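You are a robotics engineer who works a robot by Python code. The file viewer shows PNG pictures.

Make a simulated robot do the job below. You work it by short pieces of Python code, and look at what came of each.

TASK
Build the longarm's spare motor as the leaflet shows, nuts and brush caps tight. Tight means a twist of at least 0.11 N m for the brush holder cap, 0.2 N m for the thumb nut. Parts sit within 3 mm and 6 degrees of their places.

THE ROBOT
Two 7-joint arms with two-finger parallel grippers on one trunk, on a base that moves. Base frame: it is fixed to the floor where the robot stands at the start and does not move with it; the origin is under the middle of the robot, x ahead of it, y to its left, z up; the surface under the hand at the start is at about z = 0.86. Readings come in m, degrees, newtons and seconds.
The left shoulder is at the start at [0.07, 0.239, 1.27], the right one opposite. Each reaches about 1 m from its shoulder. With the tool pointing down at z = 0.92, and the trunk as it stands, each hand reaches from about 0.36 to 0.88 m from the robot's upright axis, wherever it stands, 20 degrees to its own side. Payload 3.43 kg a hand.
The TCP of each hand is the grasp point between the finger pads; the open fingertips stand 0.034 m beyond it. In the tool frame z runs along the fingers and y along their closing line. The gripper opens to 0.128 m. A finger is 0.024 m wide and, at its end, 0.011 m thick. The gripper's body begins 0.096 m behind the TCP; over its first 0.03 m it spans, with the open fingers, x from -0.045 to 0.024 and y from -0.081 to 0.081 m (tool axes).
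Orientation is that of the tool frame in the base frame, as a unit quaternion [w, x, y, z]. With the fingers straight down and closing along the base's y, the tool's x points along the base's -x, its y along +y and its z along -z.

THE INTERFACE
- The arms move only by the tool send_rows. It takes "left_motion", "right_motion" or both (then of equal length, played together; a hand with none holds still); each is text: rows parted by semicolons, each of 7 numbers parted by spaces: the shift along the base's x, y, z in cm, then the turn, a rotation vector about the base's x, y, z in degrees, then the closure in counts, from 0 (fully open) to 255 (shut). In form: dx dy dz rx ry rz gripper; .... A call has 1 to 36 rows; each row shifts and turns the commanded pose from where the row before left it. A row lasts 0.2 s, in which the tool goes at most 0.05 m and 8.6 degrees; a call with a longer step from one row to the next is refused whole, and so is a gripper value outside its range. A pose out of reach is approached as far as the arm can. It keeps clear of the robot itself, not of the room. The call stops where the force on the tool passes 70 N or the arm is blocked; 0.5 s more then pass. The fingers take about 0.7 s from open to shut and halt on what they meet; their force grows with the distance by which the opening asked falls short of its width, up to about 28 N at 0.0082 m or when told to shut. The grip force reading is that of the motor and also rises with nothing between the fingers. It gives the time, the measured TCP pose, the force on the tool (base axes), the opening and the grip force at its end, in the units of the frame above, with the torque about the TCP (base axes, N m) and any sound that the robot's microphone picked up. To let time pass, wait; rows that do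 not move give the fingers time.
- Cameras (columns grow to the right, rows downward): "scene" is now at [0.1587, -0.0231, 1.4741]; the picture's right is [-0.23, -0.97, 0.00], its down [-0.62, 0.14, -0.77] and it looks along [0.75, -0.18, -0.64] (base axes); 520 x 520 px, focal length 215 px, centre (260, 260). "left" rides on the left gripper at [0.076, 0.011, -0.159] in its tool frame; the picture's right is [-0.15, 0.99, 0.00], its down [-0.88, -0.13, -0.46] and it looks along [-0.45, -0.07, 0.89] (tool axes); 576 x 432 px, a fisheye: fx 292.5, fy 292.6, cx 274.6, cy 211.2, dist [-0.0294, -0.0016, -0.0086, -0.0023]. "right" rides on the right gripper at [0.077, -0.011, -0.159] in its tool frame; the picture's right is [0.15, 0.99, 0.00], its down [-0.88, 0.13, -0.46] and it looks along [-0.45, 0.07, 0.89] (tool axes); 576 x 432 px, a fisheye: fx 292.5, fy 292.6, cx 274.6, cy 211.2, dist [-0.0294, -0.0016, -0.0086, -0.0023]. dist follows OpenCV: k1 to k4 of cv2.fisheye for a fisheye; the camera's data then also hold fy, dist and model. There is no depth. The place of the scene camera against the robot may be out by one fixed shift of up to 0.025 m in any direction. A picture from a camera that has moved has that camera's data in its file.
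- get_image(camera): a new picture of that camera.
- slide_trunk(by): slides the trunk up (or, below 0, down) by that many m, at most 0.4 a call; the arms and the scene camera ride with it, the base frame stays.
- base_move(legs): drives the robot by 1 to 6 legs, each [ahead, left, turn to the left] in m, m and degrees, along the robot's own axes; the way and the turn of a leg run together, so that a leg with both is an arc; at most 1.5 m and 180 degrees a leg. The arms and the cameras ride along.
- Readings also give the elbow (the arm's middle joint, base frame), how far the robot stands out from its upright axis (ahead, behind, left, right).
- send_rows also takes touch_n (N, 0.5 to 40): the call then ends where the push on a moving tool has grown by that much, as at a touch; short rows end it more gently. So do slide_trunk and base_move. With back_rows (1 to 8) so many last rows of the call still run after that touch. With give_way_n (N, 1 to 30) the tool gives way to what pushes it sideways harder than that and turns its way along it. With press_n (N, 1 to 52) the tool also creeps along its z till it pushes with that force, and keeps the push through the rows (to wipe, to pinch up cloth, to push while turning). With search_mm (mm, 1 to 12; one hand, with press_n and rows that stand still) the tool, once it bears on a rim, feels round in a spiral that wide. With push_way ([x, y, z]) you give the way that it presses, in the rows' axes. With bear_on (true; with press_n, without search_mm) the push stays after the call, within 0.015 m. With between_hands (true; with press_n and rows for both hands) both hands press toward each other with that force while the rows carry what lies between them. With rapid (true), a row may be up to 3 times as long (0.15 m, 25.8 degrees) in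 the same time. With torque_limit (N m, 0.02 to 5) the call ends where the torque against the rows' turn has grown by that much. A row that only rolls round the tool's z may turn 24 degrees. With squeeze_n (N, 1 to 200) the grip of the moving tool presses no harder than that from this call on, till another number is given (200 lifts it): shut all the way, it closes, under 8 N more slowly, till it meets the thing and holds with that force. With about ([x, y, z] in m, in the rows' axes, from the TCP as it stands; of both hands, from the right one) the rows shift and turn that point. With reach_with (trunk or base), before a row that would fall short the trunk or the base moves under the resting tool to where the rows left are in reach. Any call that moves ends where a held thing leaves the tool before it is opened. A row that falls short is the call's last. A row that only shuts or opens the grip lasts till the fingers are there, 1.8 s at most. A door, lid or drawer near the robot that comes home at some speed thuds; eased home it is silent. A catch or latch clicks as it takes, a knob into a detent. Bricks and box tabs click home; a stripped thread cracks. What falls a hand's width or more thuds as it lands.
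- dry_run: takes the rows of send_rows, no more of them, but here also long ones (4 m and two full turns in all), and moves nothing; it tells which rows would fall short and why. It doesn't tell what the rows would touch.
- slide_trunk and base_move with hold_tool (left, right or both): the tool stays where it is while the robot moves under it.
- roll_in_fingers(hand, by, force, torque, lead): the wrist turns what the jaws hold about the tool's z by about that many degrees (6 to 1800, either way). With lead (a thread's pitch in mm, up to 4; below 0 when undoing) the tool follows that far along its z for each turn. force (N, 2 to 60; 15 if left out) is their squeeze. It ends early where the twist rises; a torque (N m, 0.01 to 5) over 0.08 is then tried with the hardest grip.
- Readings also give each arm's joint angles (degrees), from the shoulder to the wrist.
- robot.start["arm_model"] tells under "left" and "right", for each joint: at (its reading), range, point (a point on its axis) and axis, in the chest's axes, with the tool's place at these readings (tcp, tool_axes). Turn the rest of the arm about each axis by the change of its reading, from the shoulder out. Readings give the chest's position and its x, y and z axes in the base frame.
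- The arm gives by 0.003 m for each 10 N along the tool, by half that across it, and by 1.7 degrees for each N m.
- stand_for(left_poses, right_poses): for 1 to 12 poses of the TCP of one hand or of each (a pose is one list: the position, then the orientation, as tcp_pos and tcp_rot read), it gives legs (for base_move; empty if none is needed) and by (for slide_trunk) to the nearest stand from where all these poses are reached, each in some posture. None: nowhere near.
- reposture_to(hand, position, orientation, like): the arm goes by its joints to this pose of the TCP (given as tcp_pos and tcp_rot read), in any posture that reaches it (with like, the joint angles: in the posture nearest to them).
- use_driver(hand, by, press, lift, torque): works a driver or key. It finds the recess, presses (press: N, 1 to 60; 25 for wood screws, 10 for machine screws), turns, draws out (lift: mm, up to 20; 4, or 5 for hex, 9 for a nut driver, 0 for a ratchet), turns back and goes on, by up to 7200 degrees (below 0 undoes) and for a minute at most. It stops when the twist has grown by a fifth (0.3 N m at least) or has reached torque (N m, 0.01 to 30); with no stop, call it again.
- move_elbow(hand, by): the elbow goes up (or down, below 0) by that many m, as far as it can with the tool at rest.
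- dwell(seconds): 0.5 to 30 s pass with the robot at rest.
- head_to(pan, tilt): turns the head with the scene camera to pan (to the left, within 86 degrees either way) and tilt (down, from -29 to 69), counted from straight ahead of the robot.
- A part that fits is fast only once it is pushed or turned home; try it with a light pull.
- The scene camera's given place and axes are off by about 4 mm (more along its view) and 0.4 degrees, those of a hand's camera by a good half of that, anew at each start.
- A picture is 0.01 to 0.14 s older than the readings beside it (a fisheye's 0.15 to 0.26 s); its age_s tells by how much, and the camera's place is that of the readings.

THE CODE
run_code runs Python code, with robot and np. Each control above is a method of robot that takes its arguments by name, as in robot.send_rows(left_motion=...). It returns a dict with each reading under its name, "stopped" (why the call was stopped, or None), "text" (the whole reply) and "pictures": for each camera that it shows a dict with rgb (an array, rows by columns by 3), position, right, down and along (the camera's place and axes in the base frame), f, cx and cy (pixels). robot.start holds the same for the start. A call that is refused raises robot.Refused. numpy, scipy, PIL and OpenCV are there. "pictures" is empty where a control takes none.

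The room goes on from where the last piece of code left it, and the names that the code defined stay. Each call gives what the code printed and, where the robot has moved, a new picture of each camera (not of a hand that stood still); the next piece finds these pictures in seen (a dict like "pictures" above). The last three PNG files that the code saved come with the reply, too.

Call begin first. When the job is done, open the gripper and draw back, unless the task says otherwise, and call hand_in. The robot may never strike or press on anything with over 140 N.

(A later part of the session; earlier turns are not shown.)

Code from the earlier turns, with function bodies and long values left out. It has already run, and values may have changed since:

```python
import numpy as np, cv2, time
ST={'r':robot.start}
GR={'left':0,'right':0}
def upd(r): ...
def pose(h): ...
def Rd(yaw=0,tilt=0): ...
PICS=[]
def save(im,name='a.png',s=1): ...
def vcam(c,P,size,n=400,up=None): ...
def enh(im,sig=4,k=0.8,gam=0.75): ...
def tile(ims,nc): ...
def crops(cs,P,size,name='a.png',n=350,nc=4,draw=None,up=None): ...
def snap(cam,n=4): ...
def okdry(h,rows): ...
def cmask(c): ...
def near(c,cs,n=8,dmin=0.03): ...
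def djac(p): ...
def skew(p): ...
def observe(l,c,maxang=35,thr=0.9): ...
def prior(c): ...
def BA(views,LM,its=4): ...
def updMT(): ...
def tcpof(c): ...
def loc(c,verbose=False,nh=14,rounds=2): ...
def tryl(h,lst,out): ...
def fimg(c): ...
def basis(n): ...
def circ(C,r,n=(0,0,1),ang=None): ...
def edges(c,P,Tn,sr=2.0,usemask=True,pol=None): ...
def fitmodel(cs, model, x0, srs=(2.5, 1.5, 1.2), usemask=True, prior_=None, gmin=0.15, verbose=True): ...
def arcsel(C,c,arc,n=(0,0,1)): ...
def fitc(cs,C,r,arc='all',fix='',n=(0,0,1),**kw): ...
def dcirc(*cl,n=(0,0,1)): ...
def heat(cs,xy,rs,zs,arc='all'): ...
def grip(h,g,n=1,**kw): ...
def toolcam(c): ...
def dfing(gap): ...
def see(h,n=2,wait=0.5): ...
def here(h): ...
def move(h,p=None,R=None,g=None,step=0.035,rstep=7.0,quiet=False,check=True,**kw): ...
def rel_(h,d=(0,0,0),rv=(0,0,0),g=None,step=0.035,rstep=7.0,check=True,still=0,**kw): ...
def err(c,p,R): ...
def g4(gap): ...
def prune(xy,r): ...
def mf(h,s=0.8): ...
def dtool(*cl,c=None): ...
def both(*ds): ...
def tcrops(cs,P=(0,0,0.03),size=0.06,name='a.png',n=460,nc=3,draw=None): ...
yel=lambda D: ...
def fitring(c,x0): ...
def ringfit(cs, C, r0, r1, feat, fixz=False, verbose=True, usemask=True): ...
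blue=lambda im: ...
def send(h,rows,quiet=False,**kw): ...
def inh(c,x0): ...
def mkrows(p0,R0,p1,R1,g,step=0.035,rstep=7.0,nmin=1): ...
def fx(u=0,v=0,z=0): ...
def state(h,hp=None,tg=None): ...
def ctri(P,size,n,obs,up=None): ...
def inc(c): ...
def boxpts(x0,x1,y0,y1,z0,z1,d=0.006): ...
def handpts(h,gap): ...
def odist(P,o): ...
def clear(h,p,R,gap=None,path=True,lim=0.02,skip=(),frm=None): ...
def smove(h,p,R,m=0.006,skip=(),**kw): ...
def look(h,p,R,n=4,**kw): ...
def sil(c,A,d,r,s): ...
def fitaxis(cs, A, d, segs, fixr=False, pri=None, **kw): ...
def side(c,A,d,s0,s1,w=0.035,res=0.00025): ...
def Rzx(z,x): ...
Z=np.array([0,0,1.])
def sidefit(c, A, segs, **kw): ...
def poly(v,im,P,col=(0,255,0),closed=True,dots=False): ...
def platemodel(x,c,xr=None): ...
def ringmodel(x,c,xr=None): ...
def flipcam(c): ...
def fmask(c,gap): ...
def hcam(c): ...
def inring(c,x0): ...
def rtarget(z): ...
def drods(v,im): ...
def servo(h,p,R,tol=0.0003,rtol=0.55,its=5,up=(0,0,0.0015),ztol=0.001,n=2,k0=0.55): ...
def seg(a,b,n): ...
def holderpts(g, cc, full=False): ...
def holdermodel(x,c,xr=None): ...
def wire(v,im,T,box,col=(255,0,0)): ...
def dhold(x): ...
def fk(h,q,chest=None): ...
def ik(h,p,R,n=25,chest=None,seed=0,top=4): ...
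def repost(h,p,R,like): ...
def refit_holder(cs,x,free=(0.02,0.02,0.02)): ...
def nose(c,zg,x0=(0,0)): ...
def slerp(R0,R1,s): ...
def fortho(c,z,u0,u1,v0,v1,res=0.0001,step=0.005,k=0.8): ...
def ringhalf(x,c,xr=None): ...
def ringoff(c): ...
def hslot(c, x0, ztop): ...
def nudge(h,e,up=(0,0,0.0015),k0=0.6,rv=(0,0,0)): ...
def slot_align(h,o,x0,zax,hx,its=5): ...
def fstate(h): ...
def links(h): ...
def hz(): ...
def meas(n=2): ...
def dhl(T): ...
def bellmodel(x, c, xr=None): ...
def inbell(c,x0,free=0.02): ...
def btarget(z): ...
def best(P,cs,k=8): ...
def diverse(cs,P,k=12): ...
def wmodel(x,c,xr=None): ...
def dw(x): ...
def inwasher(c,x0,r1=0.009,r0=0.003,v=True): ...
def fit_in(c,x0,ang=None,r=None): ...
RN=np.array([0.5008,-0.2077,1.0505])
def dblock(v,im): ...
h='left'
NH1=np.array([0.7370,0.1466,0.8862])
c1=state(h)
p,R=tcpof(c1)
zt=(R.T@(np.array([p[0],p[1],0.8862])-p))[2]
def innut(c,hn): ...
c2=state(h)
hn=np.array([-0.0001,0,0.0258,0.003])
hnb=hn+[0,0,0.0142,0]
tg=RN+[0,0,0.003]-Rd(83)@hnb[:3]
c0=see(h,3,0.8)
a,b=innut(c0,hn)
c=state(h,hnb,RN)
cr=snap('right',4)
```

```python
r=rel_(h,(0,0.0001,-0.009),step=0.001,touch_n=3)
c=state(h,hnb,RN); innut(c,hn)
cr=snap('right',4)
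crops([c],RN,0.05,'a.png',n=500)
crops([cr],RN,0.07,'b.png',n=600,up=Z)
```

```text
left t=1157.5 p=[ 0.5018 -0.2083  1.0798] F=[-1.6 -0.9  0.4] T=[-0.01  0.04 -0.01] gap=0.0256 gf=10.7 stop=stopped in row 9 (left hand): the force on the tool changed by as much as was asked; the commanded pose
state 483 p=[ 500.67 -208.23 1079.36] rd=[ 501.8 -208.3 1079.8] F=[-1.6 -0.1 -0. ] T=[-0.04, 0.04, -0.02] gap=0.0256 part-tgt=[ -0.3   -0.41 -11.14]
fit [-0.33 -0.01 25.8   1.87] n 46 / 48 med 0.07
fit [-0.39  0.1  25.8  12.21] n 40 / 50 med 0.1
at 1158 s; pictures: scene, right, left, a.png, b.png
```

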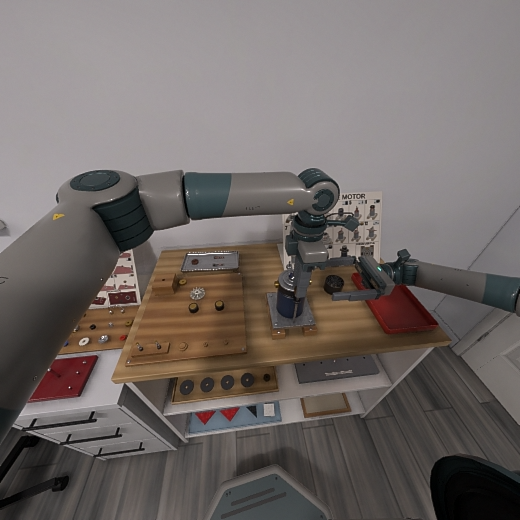

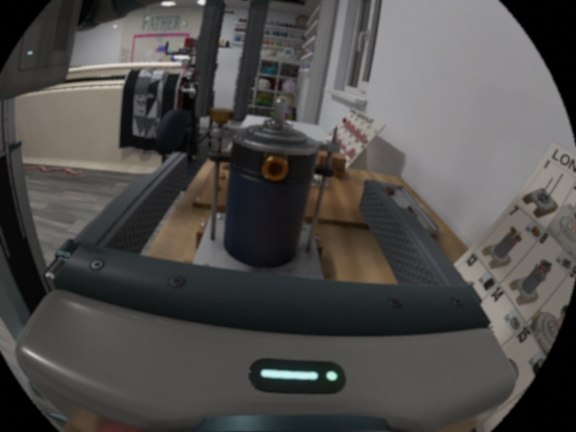

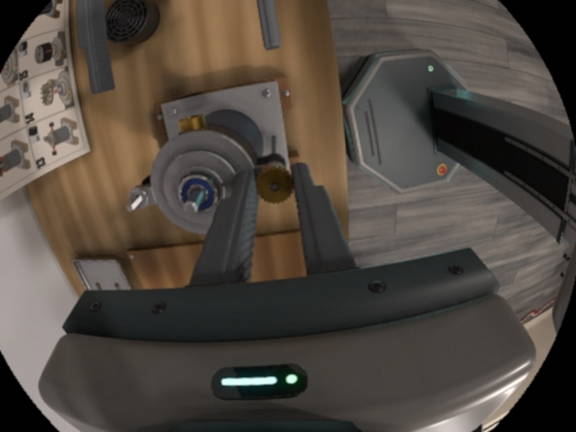

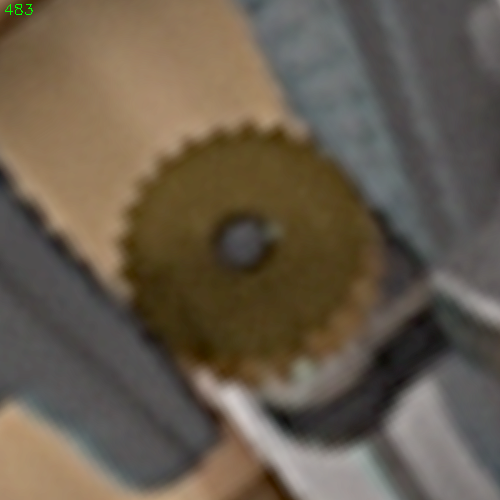

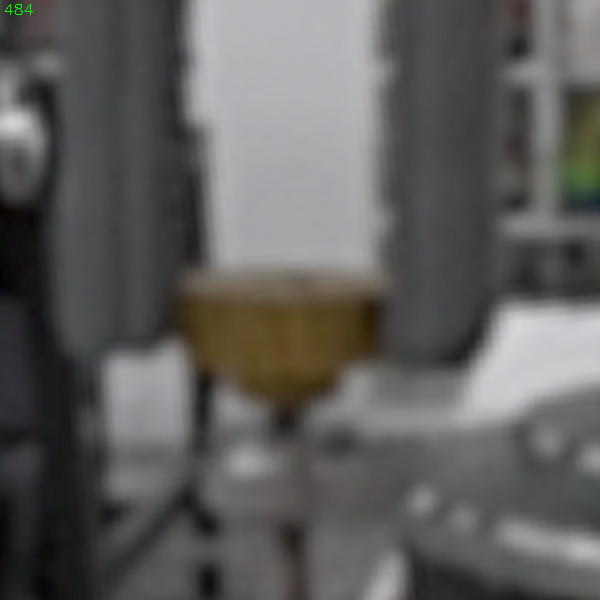

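```python
rel_(h,(-0.0002,0,0))
r=send(h,[[0,0,0,0,0,-10,255]]*12,press_n=3,torque_limit=0.15)
print(r['text'][:900])
c=state(h,hnb,RN); innut(c,hn)
cr=snap('right',4)
crops([c],RN,0.05,'a.png',n=500)
crops([cr],RN,0.07,'b.png',n=600,up=Z)
```

```text
left t=1158.6 p=[ 0.5018 -0.2083  1.0798] F=[-1.6  0.6  1.4] T=[-0.01  0.06 -0.02] gap=0.0256 gf=10.3 stop=None
left t=1161.8 p=[ 0.5004 -0.2073  1.0786] F=[-0.8  3.3  0.1] T=[ 0.1   0.03 -0.01] gap=0.0256 gf=10.2 stop=None
time: 1161.8
left_tcp_pos: [0.5004, -0.2073, 1.0786]
left_tcp_rot: [-0.002, 0.317, 0.949, 0.001]
left_force: [-0.8, 3.3, 0.1]
left_torque: [0.1, 0.03, -0.01]
left_finger_gap: 0.0256
left_grasp_force: 10.2
left_joint angles: [94.8, -10.0, -88.2, 83.5, -85.5, 91.5, -123.4]
left_elbow: [0.4859, 0.1325, 1.3039]
right_tcp_pos: [0.5413, -0.3412, 1.022]
right_tcp_rot: [-0.467, 0.531, 0.467, 0.531]
right_force: [-0.1, 0.0, 1.8]
right_torque: [-0.01, 0.02, -0.01]
right_finger_gap: 0.1278
right_grasp_force: 0.2
right_joint angles: [51.5, 70.8, -77.1, 87.1, -1.2, 67.7, -116.4]
right_elbow: [0.2095, -0.6318, 1.1706]
left joints allow a turn about the tool's z of: [40.0, -300.0]
trunk travel left (down, up): [-0.75, 0.19]
robot x, y, heading: [0.0009, 0.0018, 0.1]
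stands out: [0.62, 0.299, 0.306, 0.705]
chest position: [0.004, -0.0031, 1.2697]
chest axes: [[1.0, 0.0, -0.0035], [0.0, 1.0, 0.0024], [0.
state 485 p=[ 500.73 -207.52 1078.68] rd=[ 500.4 -207.4 1078.6] F=[-1.6  2.4  0.4] T=[0.03, 0.03, -0.01] gap=0.0256 part-tgt=[ -0.11   0.22 -11.82]
fit [-0.59  0.05 25.8   1.83] n 48 / 48 med 0.16
fit [ 0.73  0.81 25.8  13.47] n 40 / 50 med 0.25
at 1163 s; pictures: scene, right, left, a.png, b.png
```

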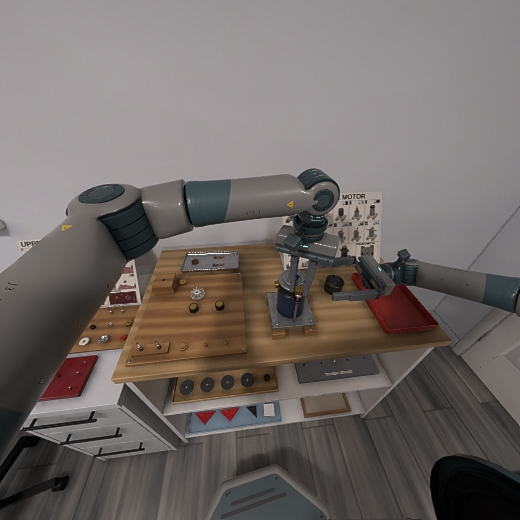

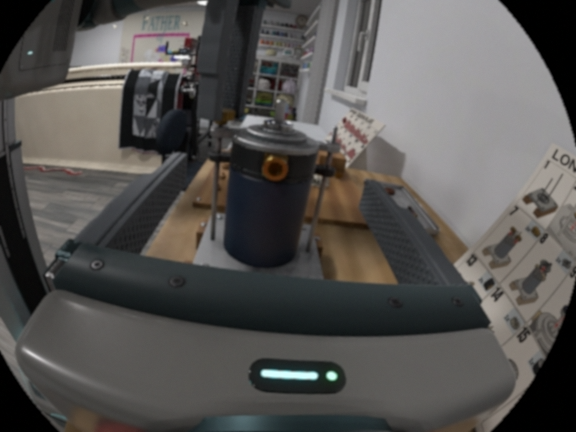

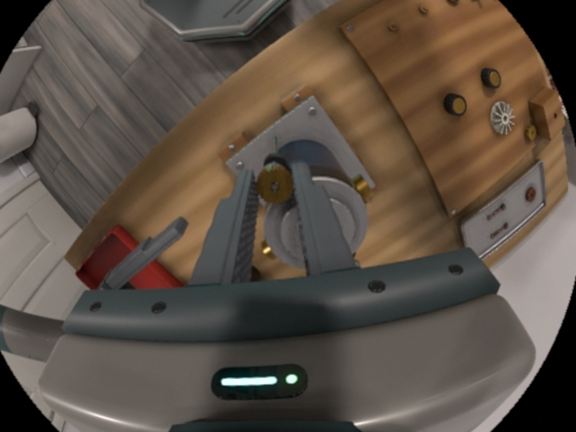

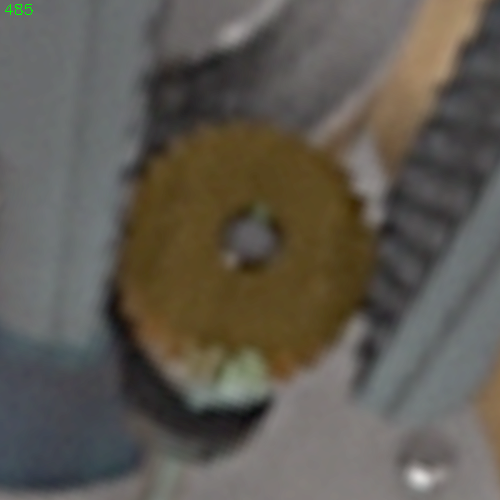

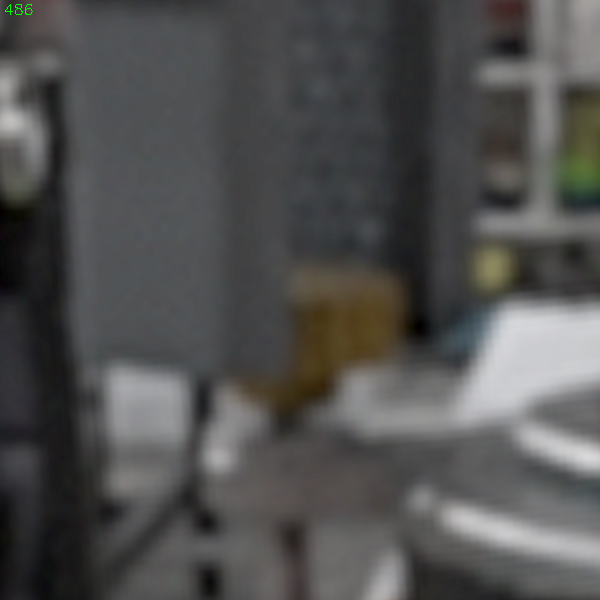

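```python
rel_(h,(-0.0002,0.0003,0))
def roll(h,by,force=12,torque=0.28,lead=1.0):
    r=upd(robot.roll_in_fingers(hand=h,by=by,force=force,torque=torque,lead=lead))
    keep=[l for l in r['text'].split('\n') if not l.startswith(('right' if h=='left' else 'left','chest','stands','trunk','robot x'))]
    print('\n'.join(keep)); GR[h]=g4(r[h+'_finger_gap']); return r
r=roll(h,720)
c=see(h,3); print(tcpof(c)[0])
cr=snap('right',4)
crops([c],RN,0.05,'a.png',n=500)
crops([cr],RN,0.07,'b.png',n=600,up=Z)
```

```text
left t=1162.9 p=[ 0.5004 -0.2074  1.0786] F=[-0.4  2.1  0.3] T=[0.06 0.05 0.01] gap=0.0256 gf=10.2 stop=None
time: 1209.4
left_tcp_pos: [0.4984, -0.2066, 1.0764]
left_tcp_rot: [-0.004, 0.316, 0.949, 0.002]
left_force: [-0.3, 0.0, -0.1]
left_mean force: [-0.06, -0.11, 0.02]
left_torque: [0.0, 0.02, -0.02]
left_finger_gap: 0.0405
left_grasp_force: 0.0
left_joint angles: [94.1, -10.0, -87.7, 83.5, -86.1, 92.3, -123.1]
left_elbow: [0.4857, 0.1353, 1.2992]
head pan, tilt: [-13.1, 39.3]
fingers rolled: 720.0
strokes: 5
[ 0.4999 -0.207   1.0762]
at 1210 s; pictures: scene, right, left, a.png, b.png
```

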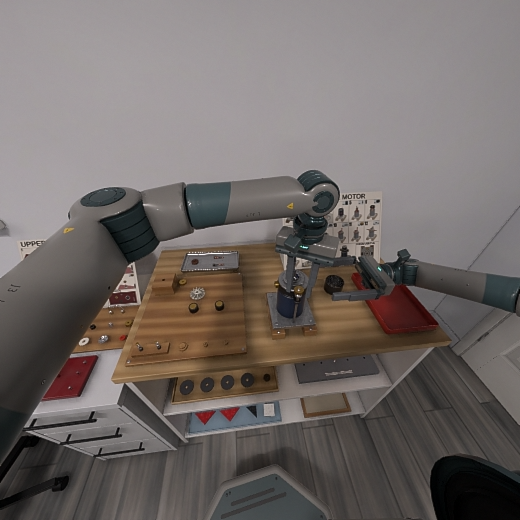

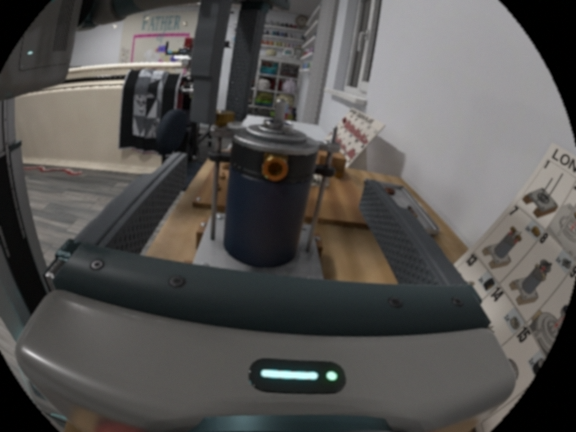

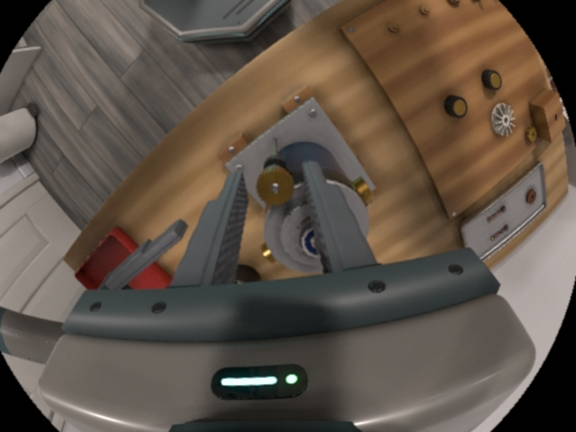

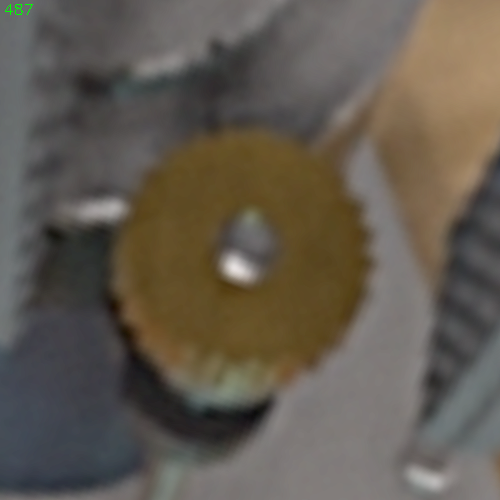

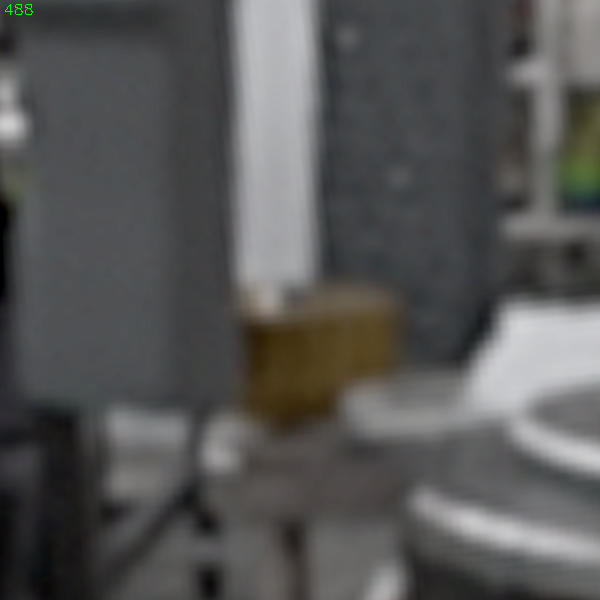

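```python
nudge(h,[0.0008,-0.0007,0.0008])
c=see(h,2); print(tcpof(c)[0])
r=roll(h,900)
c=see(h,3); print(tcpof(c)[0])
cr=snap('right',4)
crops([c],RN,0.05,'a.png',n=500)
crops([cr],RN,0.07,'b.png',n=600,up=Z)
```

```text
[ 0.5008 -0.2078  1.0765]
time: 1268.5
left_tcp_pos: [0.5009, -0.208, 1.0738]
left_tcp_rot: [0.0, 0.314, 0.95, 0.002]
left_force: [0.6, 0.0, -1.2]
left_mean force: [0.51, -0.43, 0.55]
left_torque: [0.0, 0.01, -0.01]
left_finger_gap: 0.0399
left_grasp_force: 0.1
left_joint angles: [93.8, -10.0, -87.8, 83.5, -86.6, 92.0, -122.8]
left_elbow: [0.485, 0.1319, 1.299]
head pan, tilt: [-13.1, 39.3]
fingers rolled: 900.0
strokes: 6
[ 0.5011 -0.208   1.0734]
at 1269 s; pictures: scene, a.png, b.png
```

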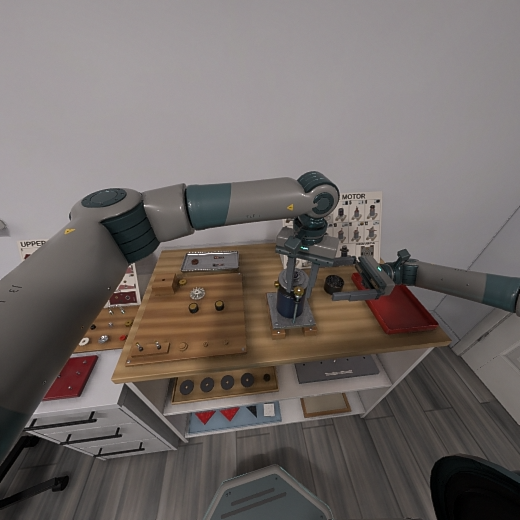

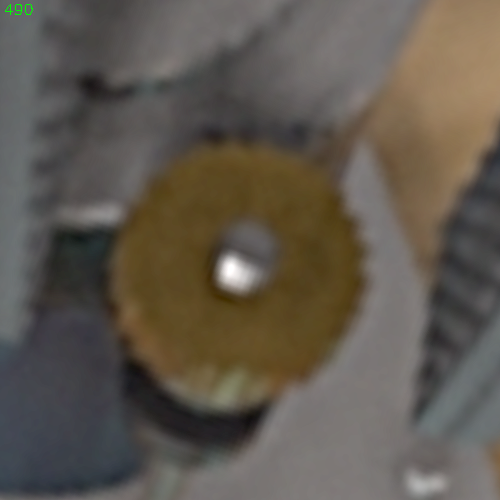

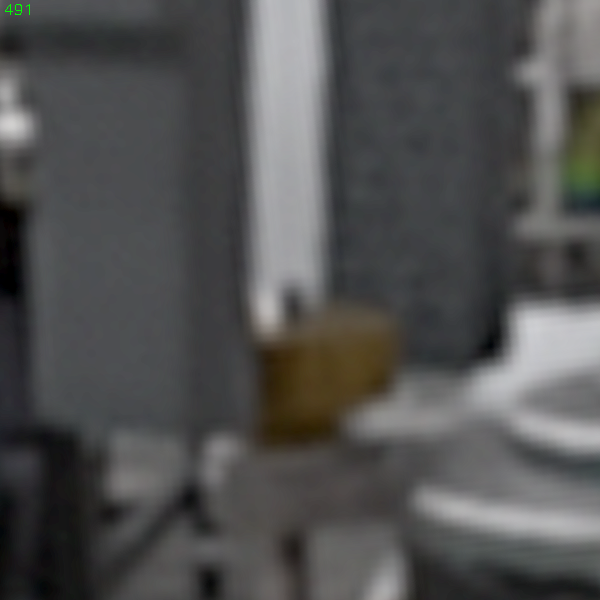

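```python
nudge(h,[0,0,0.0018])
c=see(h,2); print(tcpof(c)[0])
r=roll(h,360)
c=see(h,3); print(tcpof(c)[0])
cr=snap('right',4)
crops([c],RN,0.05,'a.png',n=500)
crops([cr],RN,0.07,'b.png',n=600,up=Z)
```

```text
[ 0.5015 -0.2079  1.0754]
time: 1297.6
left_tcp_pos: [0.5012, -0.2073, 1.0759]
left_tcp_rot: [-0.003, 0.313, 0.95, 0.001]
left_force: [0.7, 0.3, -0.2]
left_mean force: [-0.12, 0.0, 0.0]
left_torque: [-0.01, 0.01, -0.01]
left_finger_gap: 0.0387
left_grasp_force: 0.0
left_joint angles: [93.9, -10.0, -87.7, 83.3, -86.2, 92.1, -123.0]
left_elbow: [0.486, 0.1296, 1.3005]
head pan, tilt: [-13.1, 39.3]
fingers rolled: 360.0
strokes: 3
[ 0.5014 -0.2074  1.0748]
at 1298 s; pictures: scene, a.png, b.png
```

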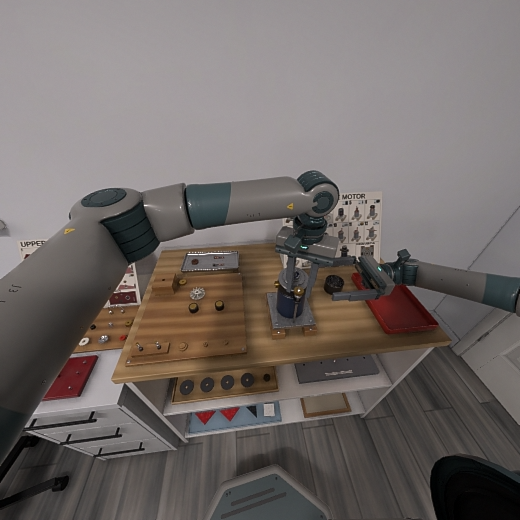

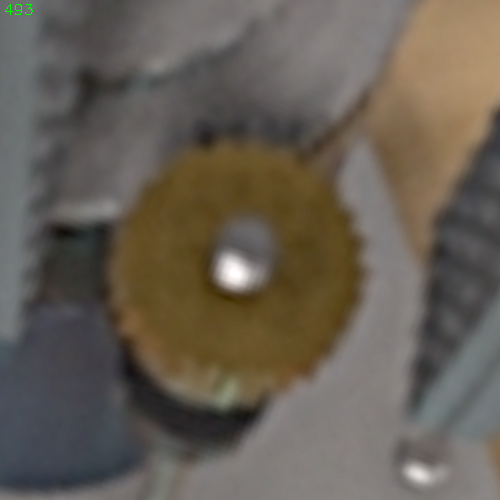

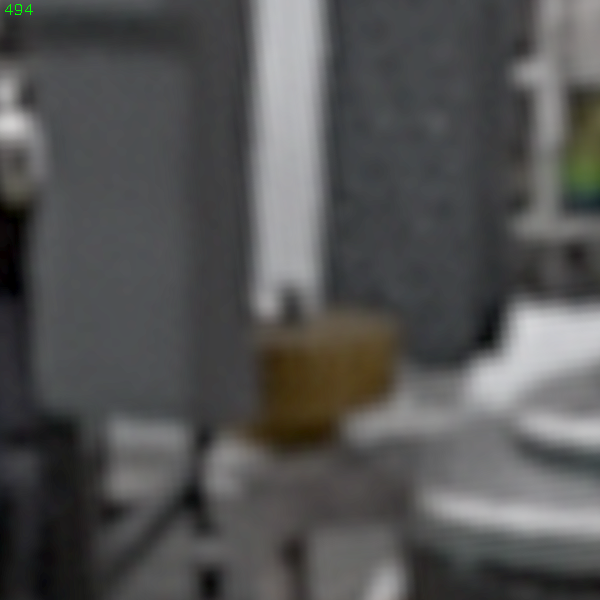

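```python
def nutz(c,Rr,z0):
    x=fitc([c],np.array([Rr[0],Rr[1],z0]),0.0125,fix='xy',usemask=False,srs=(2.5,2,1.5)); return x
for i,z0 in ((485,1.053),(487,1.051),(490,1.0485),(493,1.048)): nutz(PICS[i],RN,z0)
send(h,[[0,0,0,0,0,15,GR[h]]]*8)
c=state(h); nutz(c,RN,1.048)
cr=snap('right',4)
crops([c],RN,0.05,'a.png',n=500)
crops([cr],RN-[0,0,0.01],0.05,'b.png',n=700,up=Z)
```

```text
fit [ 500.8  -207.7  1052.74   12.55] n 59 / 72 med 0.4
fit [ 500.8  -207.7  1051.62   12.45] n 64 / 72 med 0.29
fit [ 500.8  -207.7  1048.45   12.44] n 61 / 72 med 0.29
fit [ 500.8  -207.7  1048.44   12.47] n 60 / 72 med 0.35
left t=1300.4 p=[ 0.5007 -0.2093  1.0753] F=[-1.4 -2.4  2.9] T=[-0.19 -0.04 -0.13] gap=0.0387 gf=0.0 stop=None
state 495 p=[ 500.06 -208.73 1074.94] rd=[ 500.9 -209.  1075.2] F=[-1.2 -2.3  2.6] T=[-0.13, -0.03, -0.1] gap=0.0387
fit [ 500.8  -207.7  1047.37   12.61] n 60 / 72 med 0.27
at 1301 s; pictures: scene, left, a.png, b.png
```

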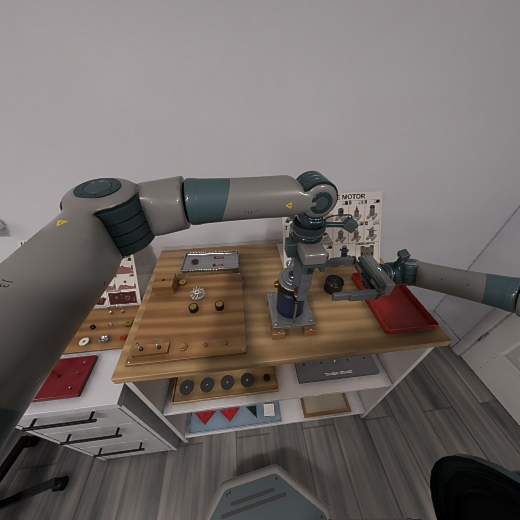

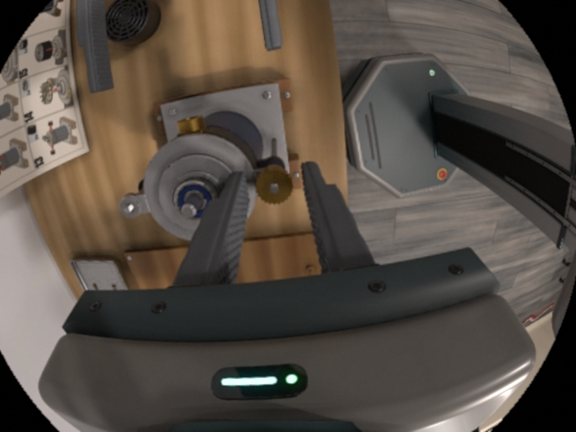

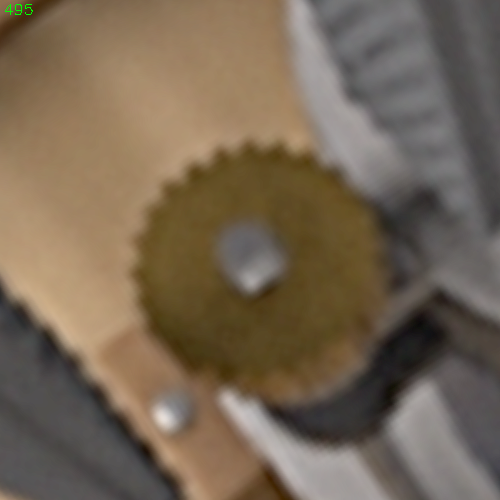

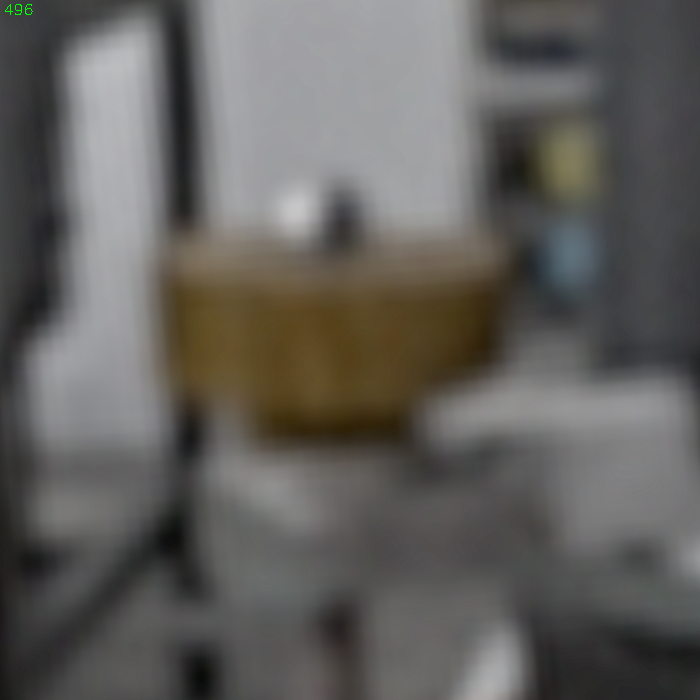

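```python
rel_(h,(0,0,0.0022),step=0.0012)
fstate(h)
grip(h,g4(0.031),2)
c=servo(h,np.array([0.5008,-0.2079,1.0768]),Rd(83),tol=0.0004,its=3,up=(0,0,0.001),ztol=0.0005,k0=0.45)
fstate(h)
grip(h,255,2,squeeze_n=20); fstate(h)
def twist(h,deg,n,lim=0.25,axis=Z,lead=0.0):
    # clockwise seen along tool z; prints torque about the tool axis per step
    R=pose(h)[1]; a=R[:,2]
    for i in range(n):
        r=send(h,[list(a*lead*deg/360/10/2)+list(a*deg/2)+[GR[h]]]*2,quiet=True,torque_limit=lim)
        T=np.array(r[h+'_torque']); F=np.array(r[h+'_force'])
        print('   ',i,'Tz',round(float(-T@a),3),'F',F,'q7',r[h+'_joint angles'][6],'gap',r[h+'_finger_gap'],r['stopped'])
        if r['stopped'] or -T@a>lim: break
    return r
r=twist(h,6,5)
```

```text
left t=1302.1 p=[ 0.5009 -0.2077  1.0769] F=[ 0.5  0.2 -0.4] T=[ 0.    0.02 -0.01] gap=0.0391 gf=0.1 stop=None
  uvz [ -56.7   -0.3 1077. ] F uvz [ 0.1 -0.4 -0.1] T [-0.06, -0.03, -0.02] gap 0.0391 gf 0.2
left t=1303.8 p=[ 0.5009 -0.2076  1.077 ] F=[ 0.3 -0.3  0.9] T=[-0.02  0.01  0.04] gap=0.0310 gf=0.1 stop=None
  servo 497 178 [-0.12 -0.14  0.12] [ 0.21 -0.33 -0.56]
  servo 498 178 [ 0.87 -0.22  0.29] [ 0.17 -0.27 -0.58]
  servo 499 182 [ 0.54  0.17 -0.27] [ 0.25  0.18 -0.06]
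  servo 500 180 [-0.14 -0.04 -0.03] [ 0.27  0.16 -0.05]
  uvz [ -56.5    1.2 1076.3] F uvz [ 0.2 -0.  -0.1] T [0.0, -0.01, 0.0] gap 0.031 gf 0.0
left t=1309.3 p=[ 0.5005 -0.2084  1.0773] F=[-2.6  1.3  0. ] T=[-0.04 -0.03 -0.01] gap=0.0246 gf=18.4 stop=None
  uvz [ -57.    -0.9 1077.3] F uvz [-2.2  0.   0.4] T [-0.02, -0.01, 0.02] gap 0.0246 gf 18.0
    0 Tz 0.08 F [-2.1 -0.8  0.6] q7 -9.2 gap 0.0246 None
    1 Tz 0.09 F [-3.1  1.  -0.1] q7 -15.2 gap 0.0246 None
    2 Tz 0.13 F [-2.8  1.2  0. ] q7 -21.0 gap 0.0246 None
    3 Tz 0.12 F [-4.   0.   1.1] q7 -27.3 gap 0.0246 None
    4 Tz 0.16 F [-3.3  0.9  0.3] q7 -33.2 gap 0.0247 None
at 1315 s; pictures: scene, right, left
```

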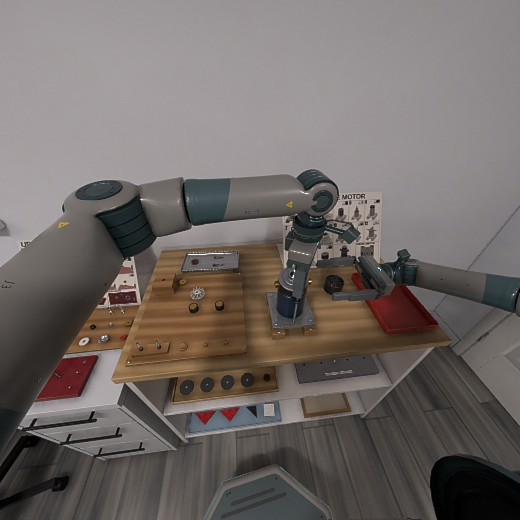

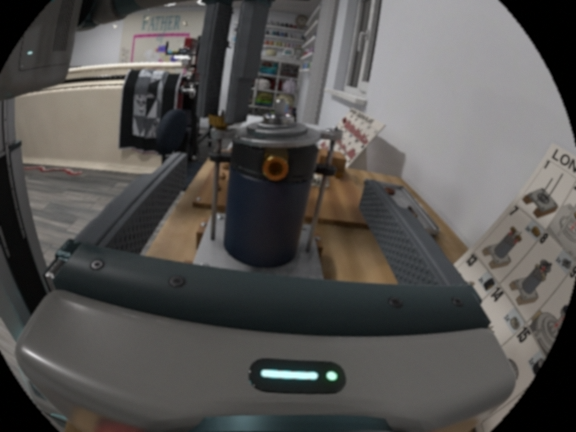

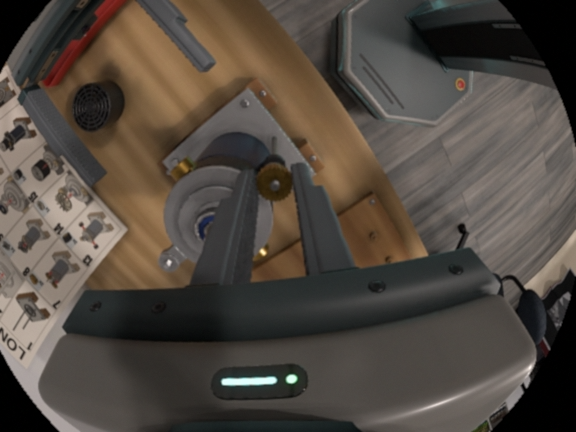

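```python
cr=snap('right',4)
ims=[]
for cc in (PICS[466],PICS[491],PICS[494],cr):
    v=vcam(cc,fx(0,0,1.03),0.17,680,Z); im=enh(v['rgb'],sig=680/0.17*0.0012); cv2.putText(im,str(cc['idx']),(3,14),0,0.5,(0,255,0),1); ims.append(im)
save(tile(ims,2),'a.png')
```

```text
at 1315 s; pictures: a.png
```

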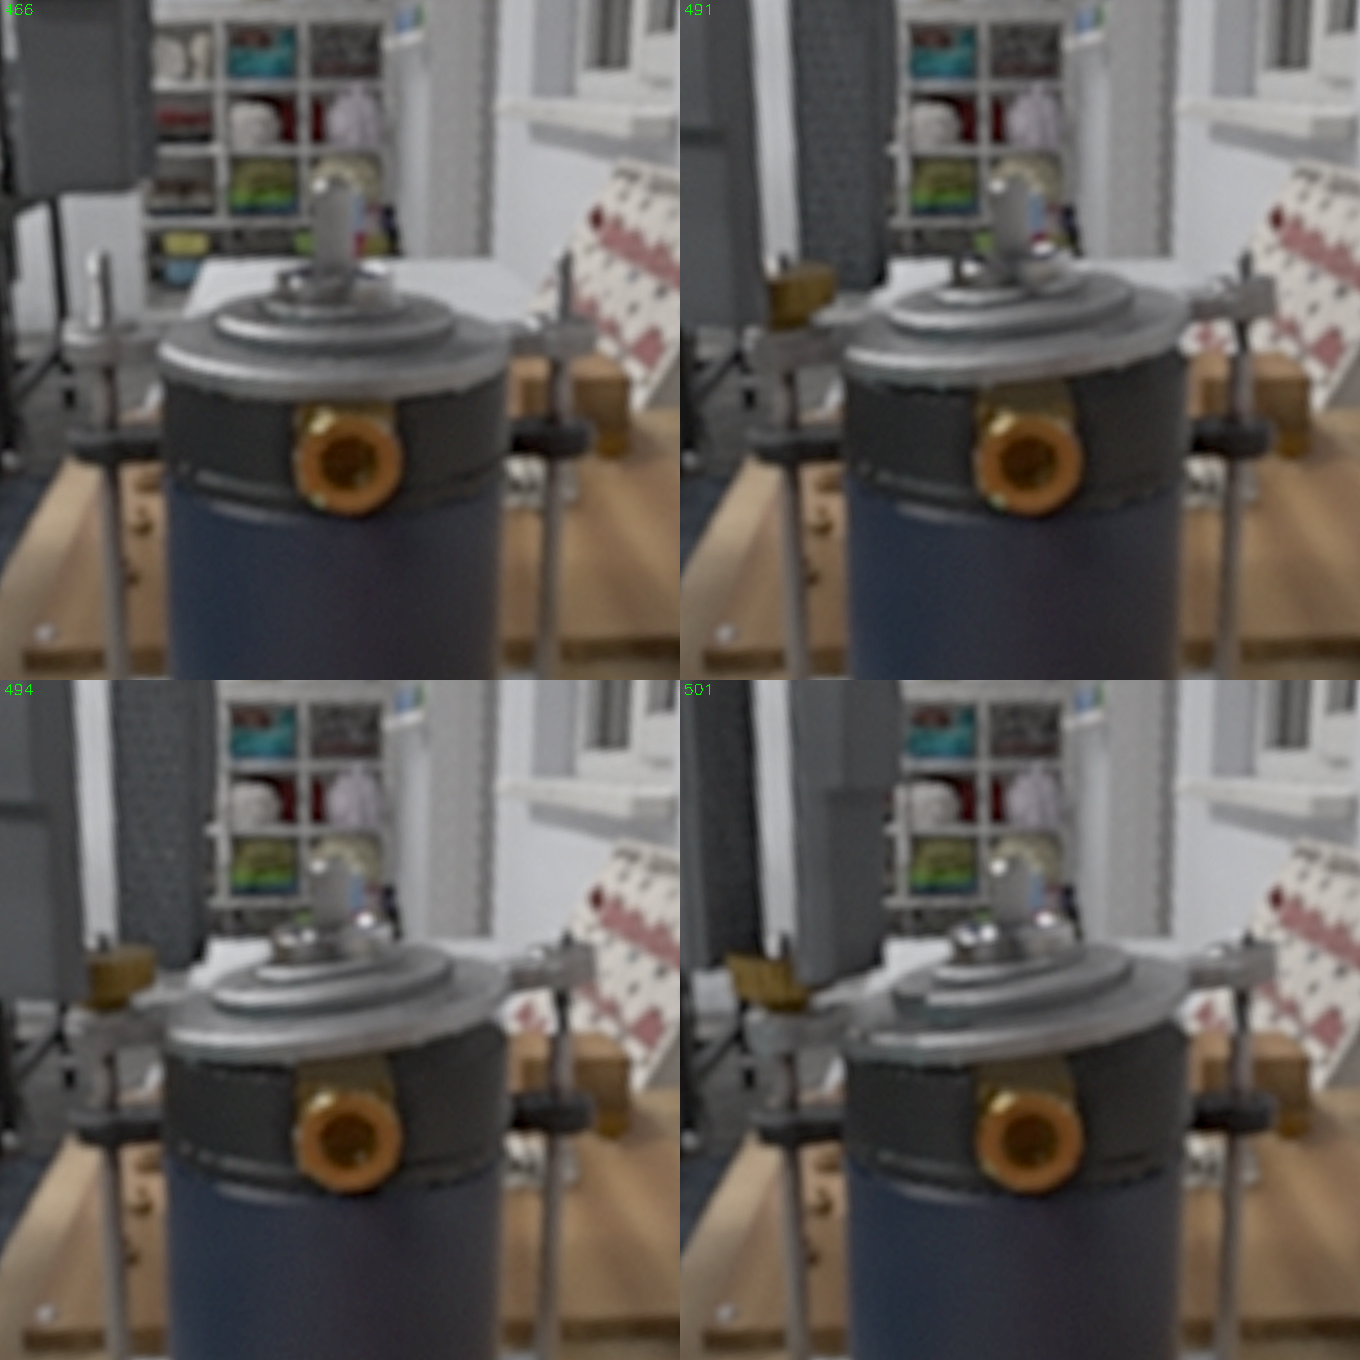

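```python
def turn(h,deg,lead=1.0,per=15,**kw):
    # deg>0: clockwise seen along tool z (tighten); follows the lead
    a=pose(h)[1][:,2]; a=np.round(a,6); 
    if abs(a[2])>0.99: a=np.array([0,0,np.sign(a[2])])
    n=int(np.ceil(abs(deg)/per)); rows=[list(a*lead*deg/360/10/n)+list(a*deg/n)+[GR[h]]]*n
    okdry(h,rows); return send(h,rows,**kw)
def sideims(cs,name='a.png',P=None,size=0.17,n=460,nc=3):
    ims=[]
    for cc in cs:
        v=vcam(cc,fx(0,0,1.03) if P is None else P,size,n,Z); im=enh(v['rgb'],sig=n/size*0.0012); cv2.putText(im,str(cc['idx']),(3,14),0,0.5,(0,255,0),1); ims.append(im)
    save(tile(ims,min(nc,len(ims))),name)
SV=[PICS[466],cr]
turn(h,-170,per=10); fstate(h); SV.append(snap('right',3))
grip(h,g4(0.032),3); turn(h,180,lead=0,per=20); fstate(h)
grip(h,255,2,squeeze_n=14); fstate(h)
turn(h,-180,per=10); fstate(h); SV.append(snap('right',3))
sideims(SV,n=680,nc=2)
```

```text
left t=1318.6 p=[ 0.5006 -0.2083  1.0775] F=[-2.7  0.  -0.5] T=[-0.06  0.    0.  ] gap=0.0244 gf=17.5 stop=None
  uvz [ -56.9   -0.7 1077.5] F uvz [-2.5 -0.1 -0.1] T [-0.02, 0.01, 0.0] gap 0.0244 gf 17.2
left t=1320.4 p=[ 0.5009 -0.2084  1.0774] F=[ 0.2 -0.3 -0.1] T=[-0.01  0.   -0.01] gap=0.0324 gf=0.1 stop=None
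left t=1322.9 p=[ 0.5012 -0.2077  1.077 ] F=[ 0.3 -0.3  0.2] T=[ 0.01 -0.01 -0.01] gap=0.0324 gf=0.0 stop=None
  uvz [ -57.    -1.6 1077.1] F uvz [ 0.1 -0.1  0.1] T [0.01, -0.01, 0.03] gap 0.0324 gf 0.1
left t=1324.6 p=[ 0.5005 -0.2079  1.0773] F=[-0.6  0.5 -0.1] T=[ 0.03  0.03 -0.02] gap=0.0248 gf=12.6 stop=None
  uvz [ -57.1   -0.4 1077.3] F uvz [-1.6  0.1  0.2] T [0.04, 0.02, 0.01] gap 0.0248 gf 13.0
left t=1329.6 p=[ 0.5007 -0.208   1.0777] F=[-1.9  1.9  0.1] T=[-0.02 -0.03 -0.08] gap=0.0248 gf=13.4 stop=None
  uvz [ -56.9   -0.4 1077.7] F uvz [-2.1  1.7  0.3] T [0.0, -0.03, -0.04] gap 0.0248 gf 13.4
at 1330 s; pictures: scene, left, a.png
```

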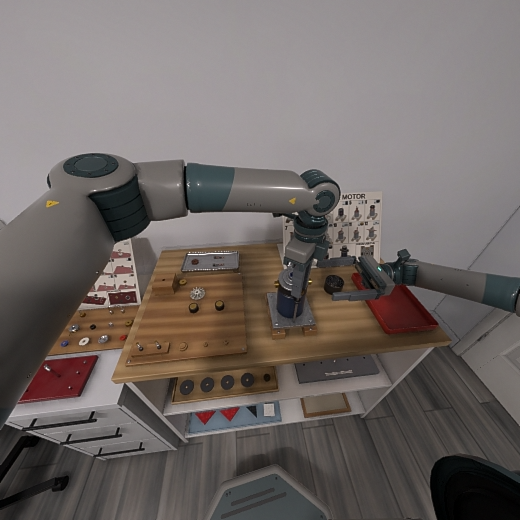

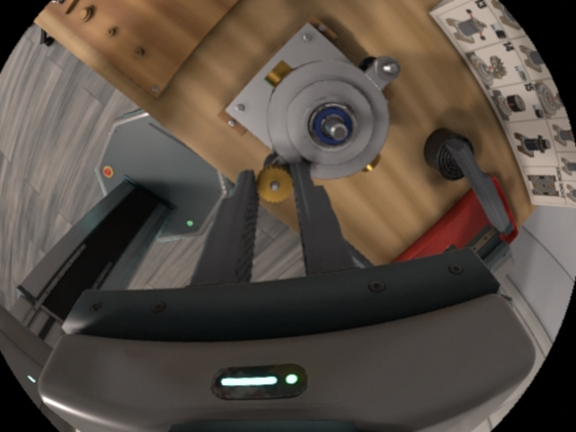

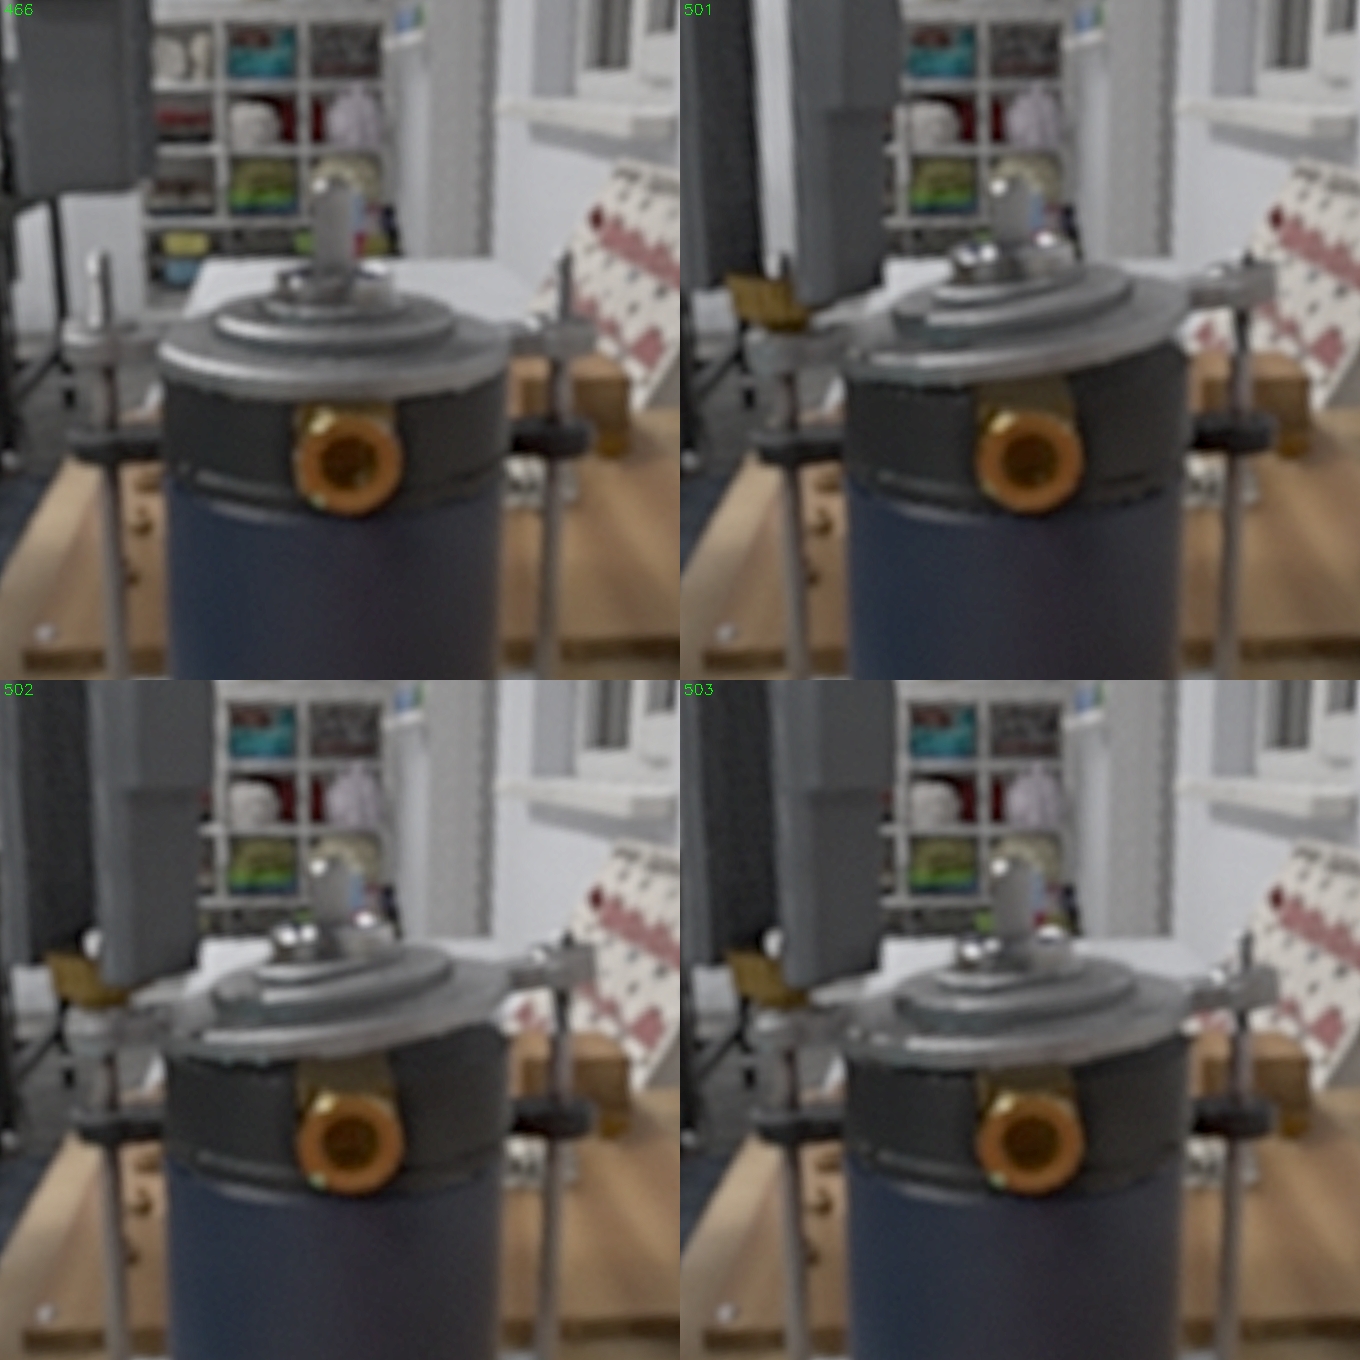

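```python
def stroke(h,deg,sq=14,gap=0.032,lead=1.0,**kw):
    grip(h,g4(gap),3,quiet=True); turn(h,-deg,lead=0,per=20,quiet=True)
    grip(h,255,2,squeeze_n=sq,quiet=True)
    r=turn(h,deg,lead=lead,per=10,quiet=True,**kw); fstate(h); return r
SV=[PICS[466]]
for i in range(3):
    stroke(h,-180); SV.append(snap('right',3))
sideims(SV,n=680,nc=2)
```

```text
uvz [ -56.9    1.  1077. ] F uvz [-2.3  0.1  0.1] T [-0.04, -0.03, -0.02] gap 0.0249 gf 13.8
  uvz [ -57.7   -0.6 1076.9] F uvz [-2.2  0.2  0.4] T [-0.07, -0.03, 0.02] gap 0.0246 gf 13.4
  uvz [ -57.3    0.5 1077.2] F uvz [-2.  -0.   0.3] T [-0.05, -0.03, 0.04] gap 0.025 gf 14.3
at 1359 s; pictures: scene, right, a.png
```

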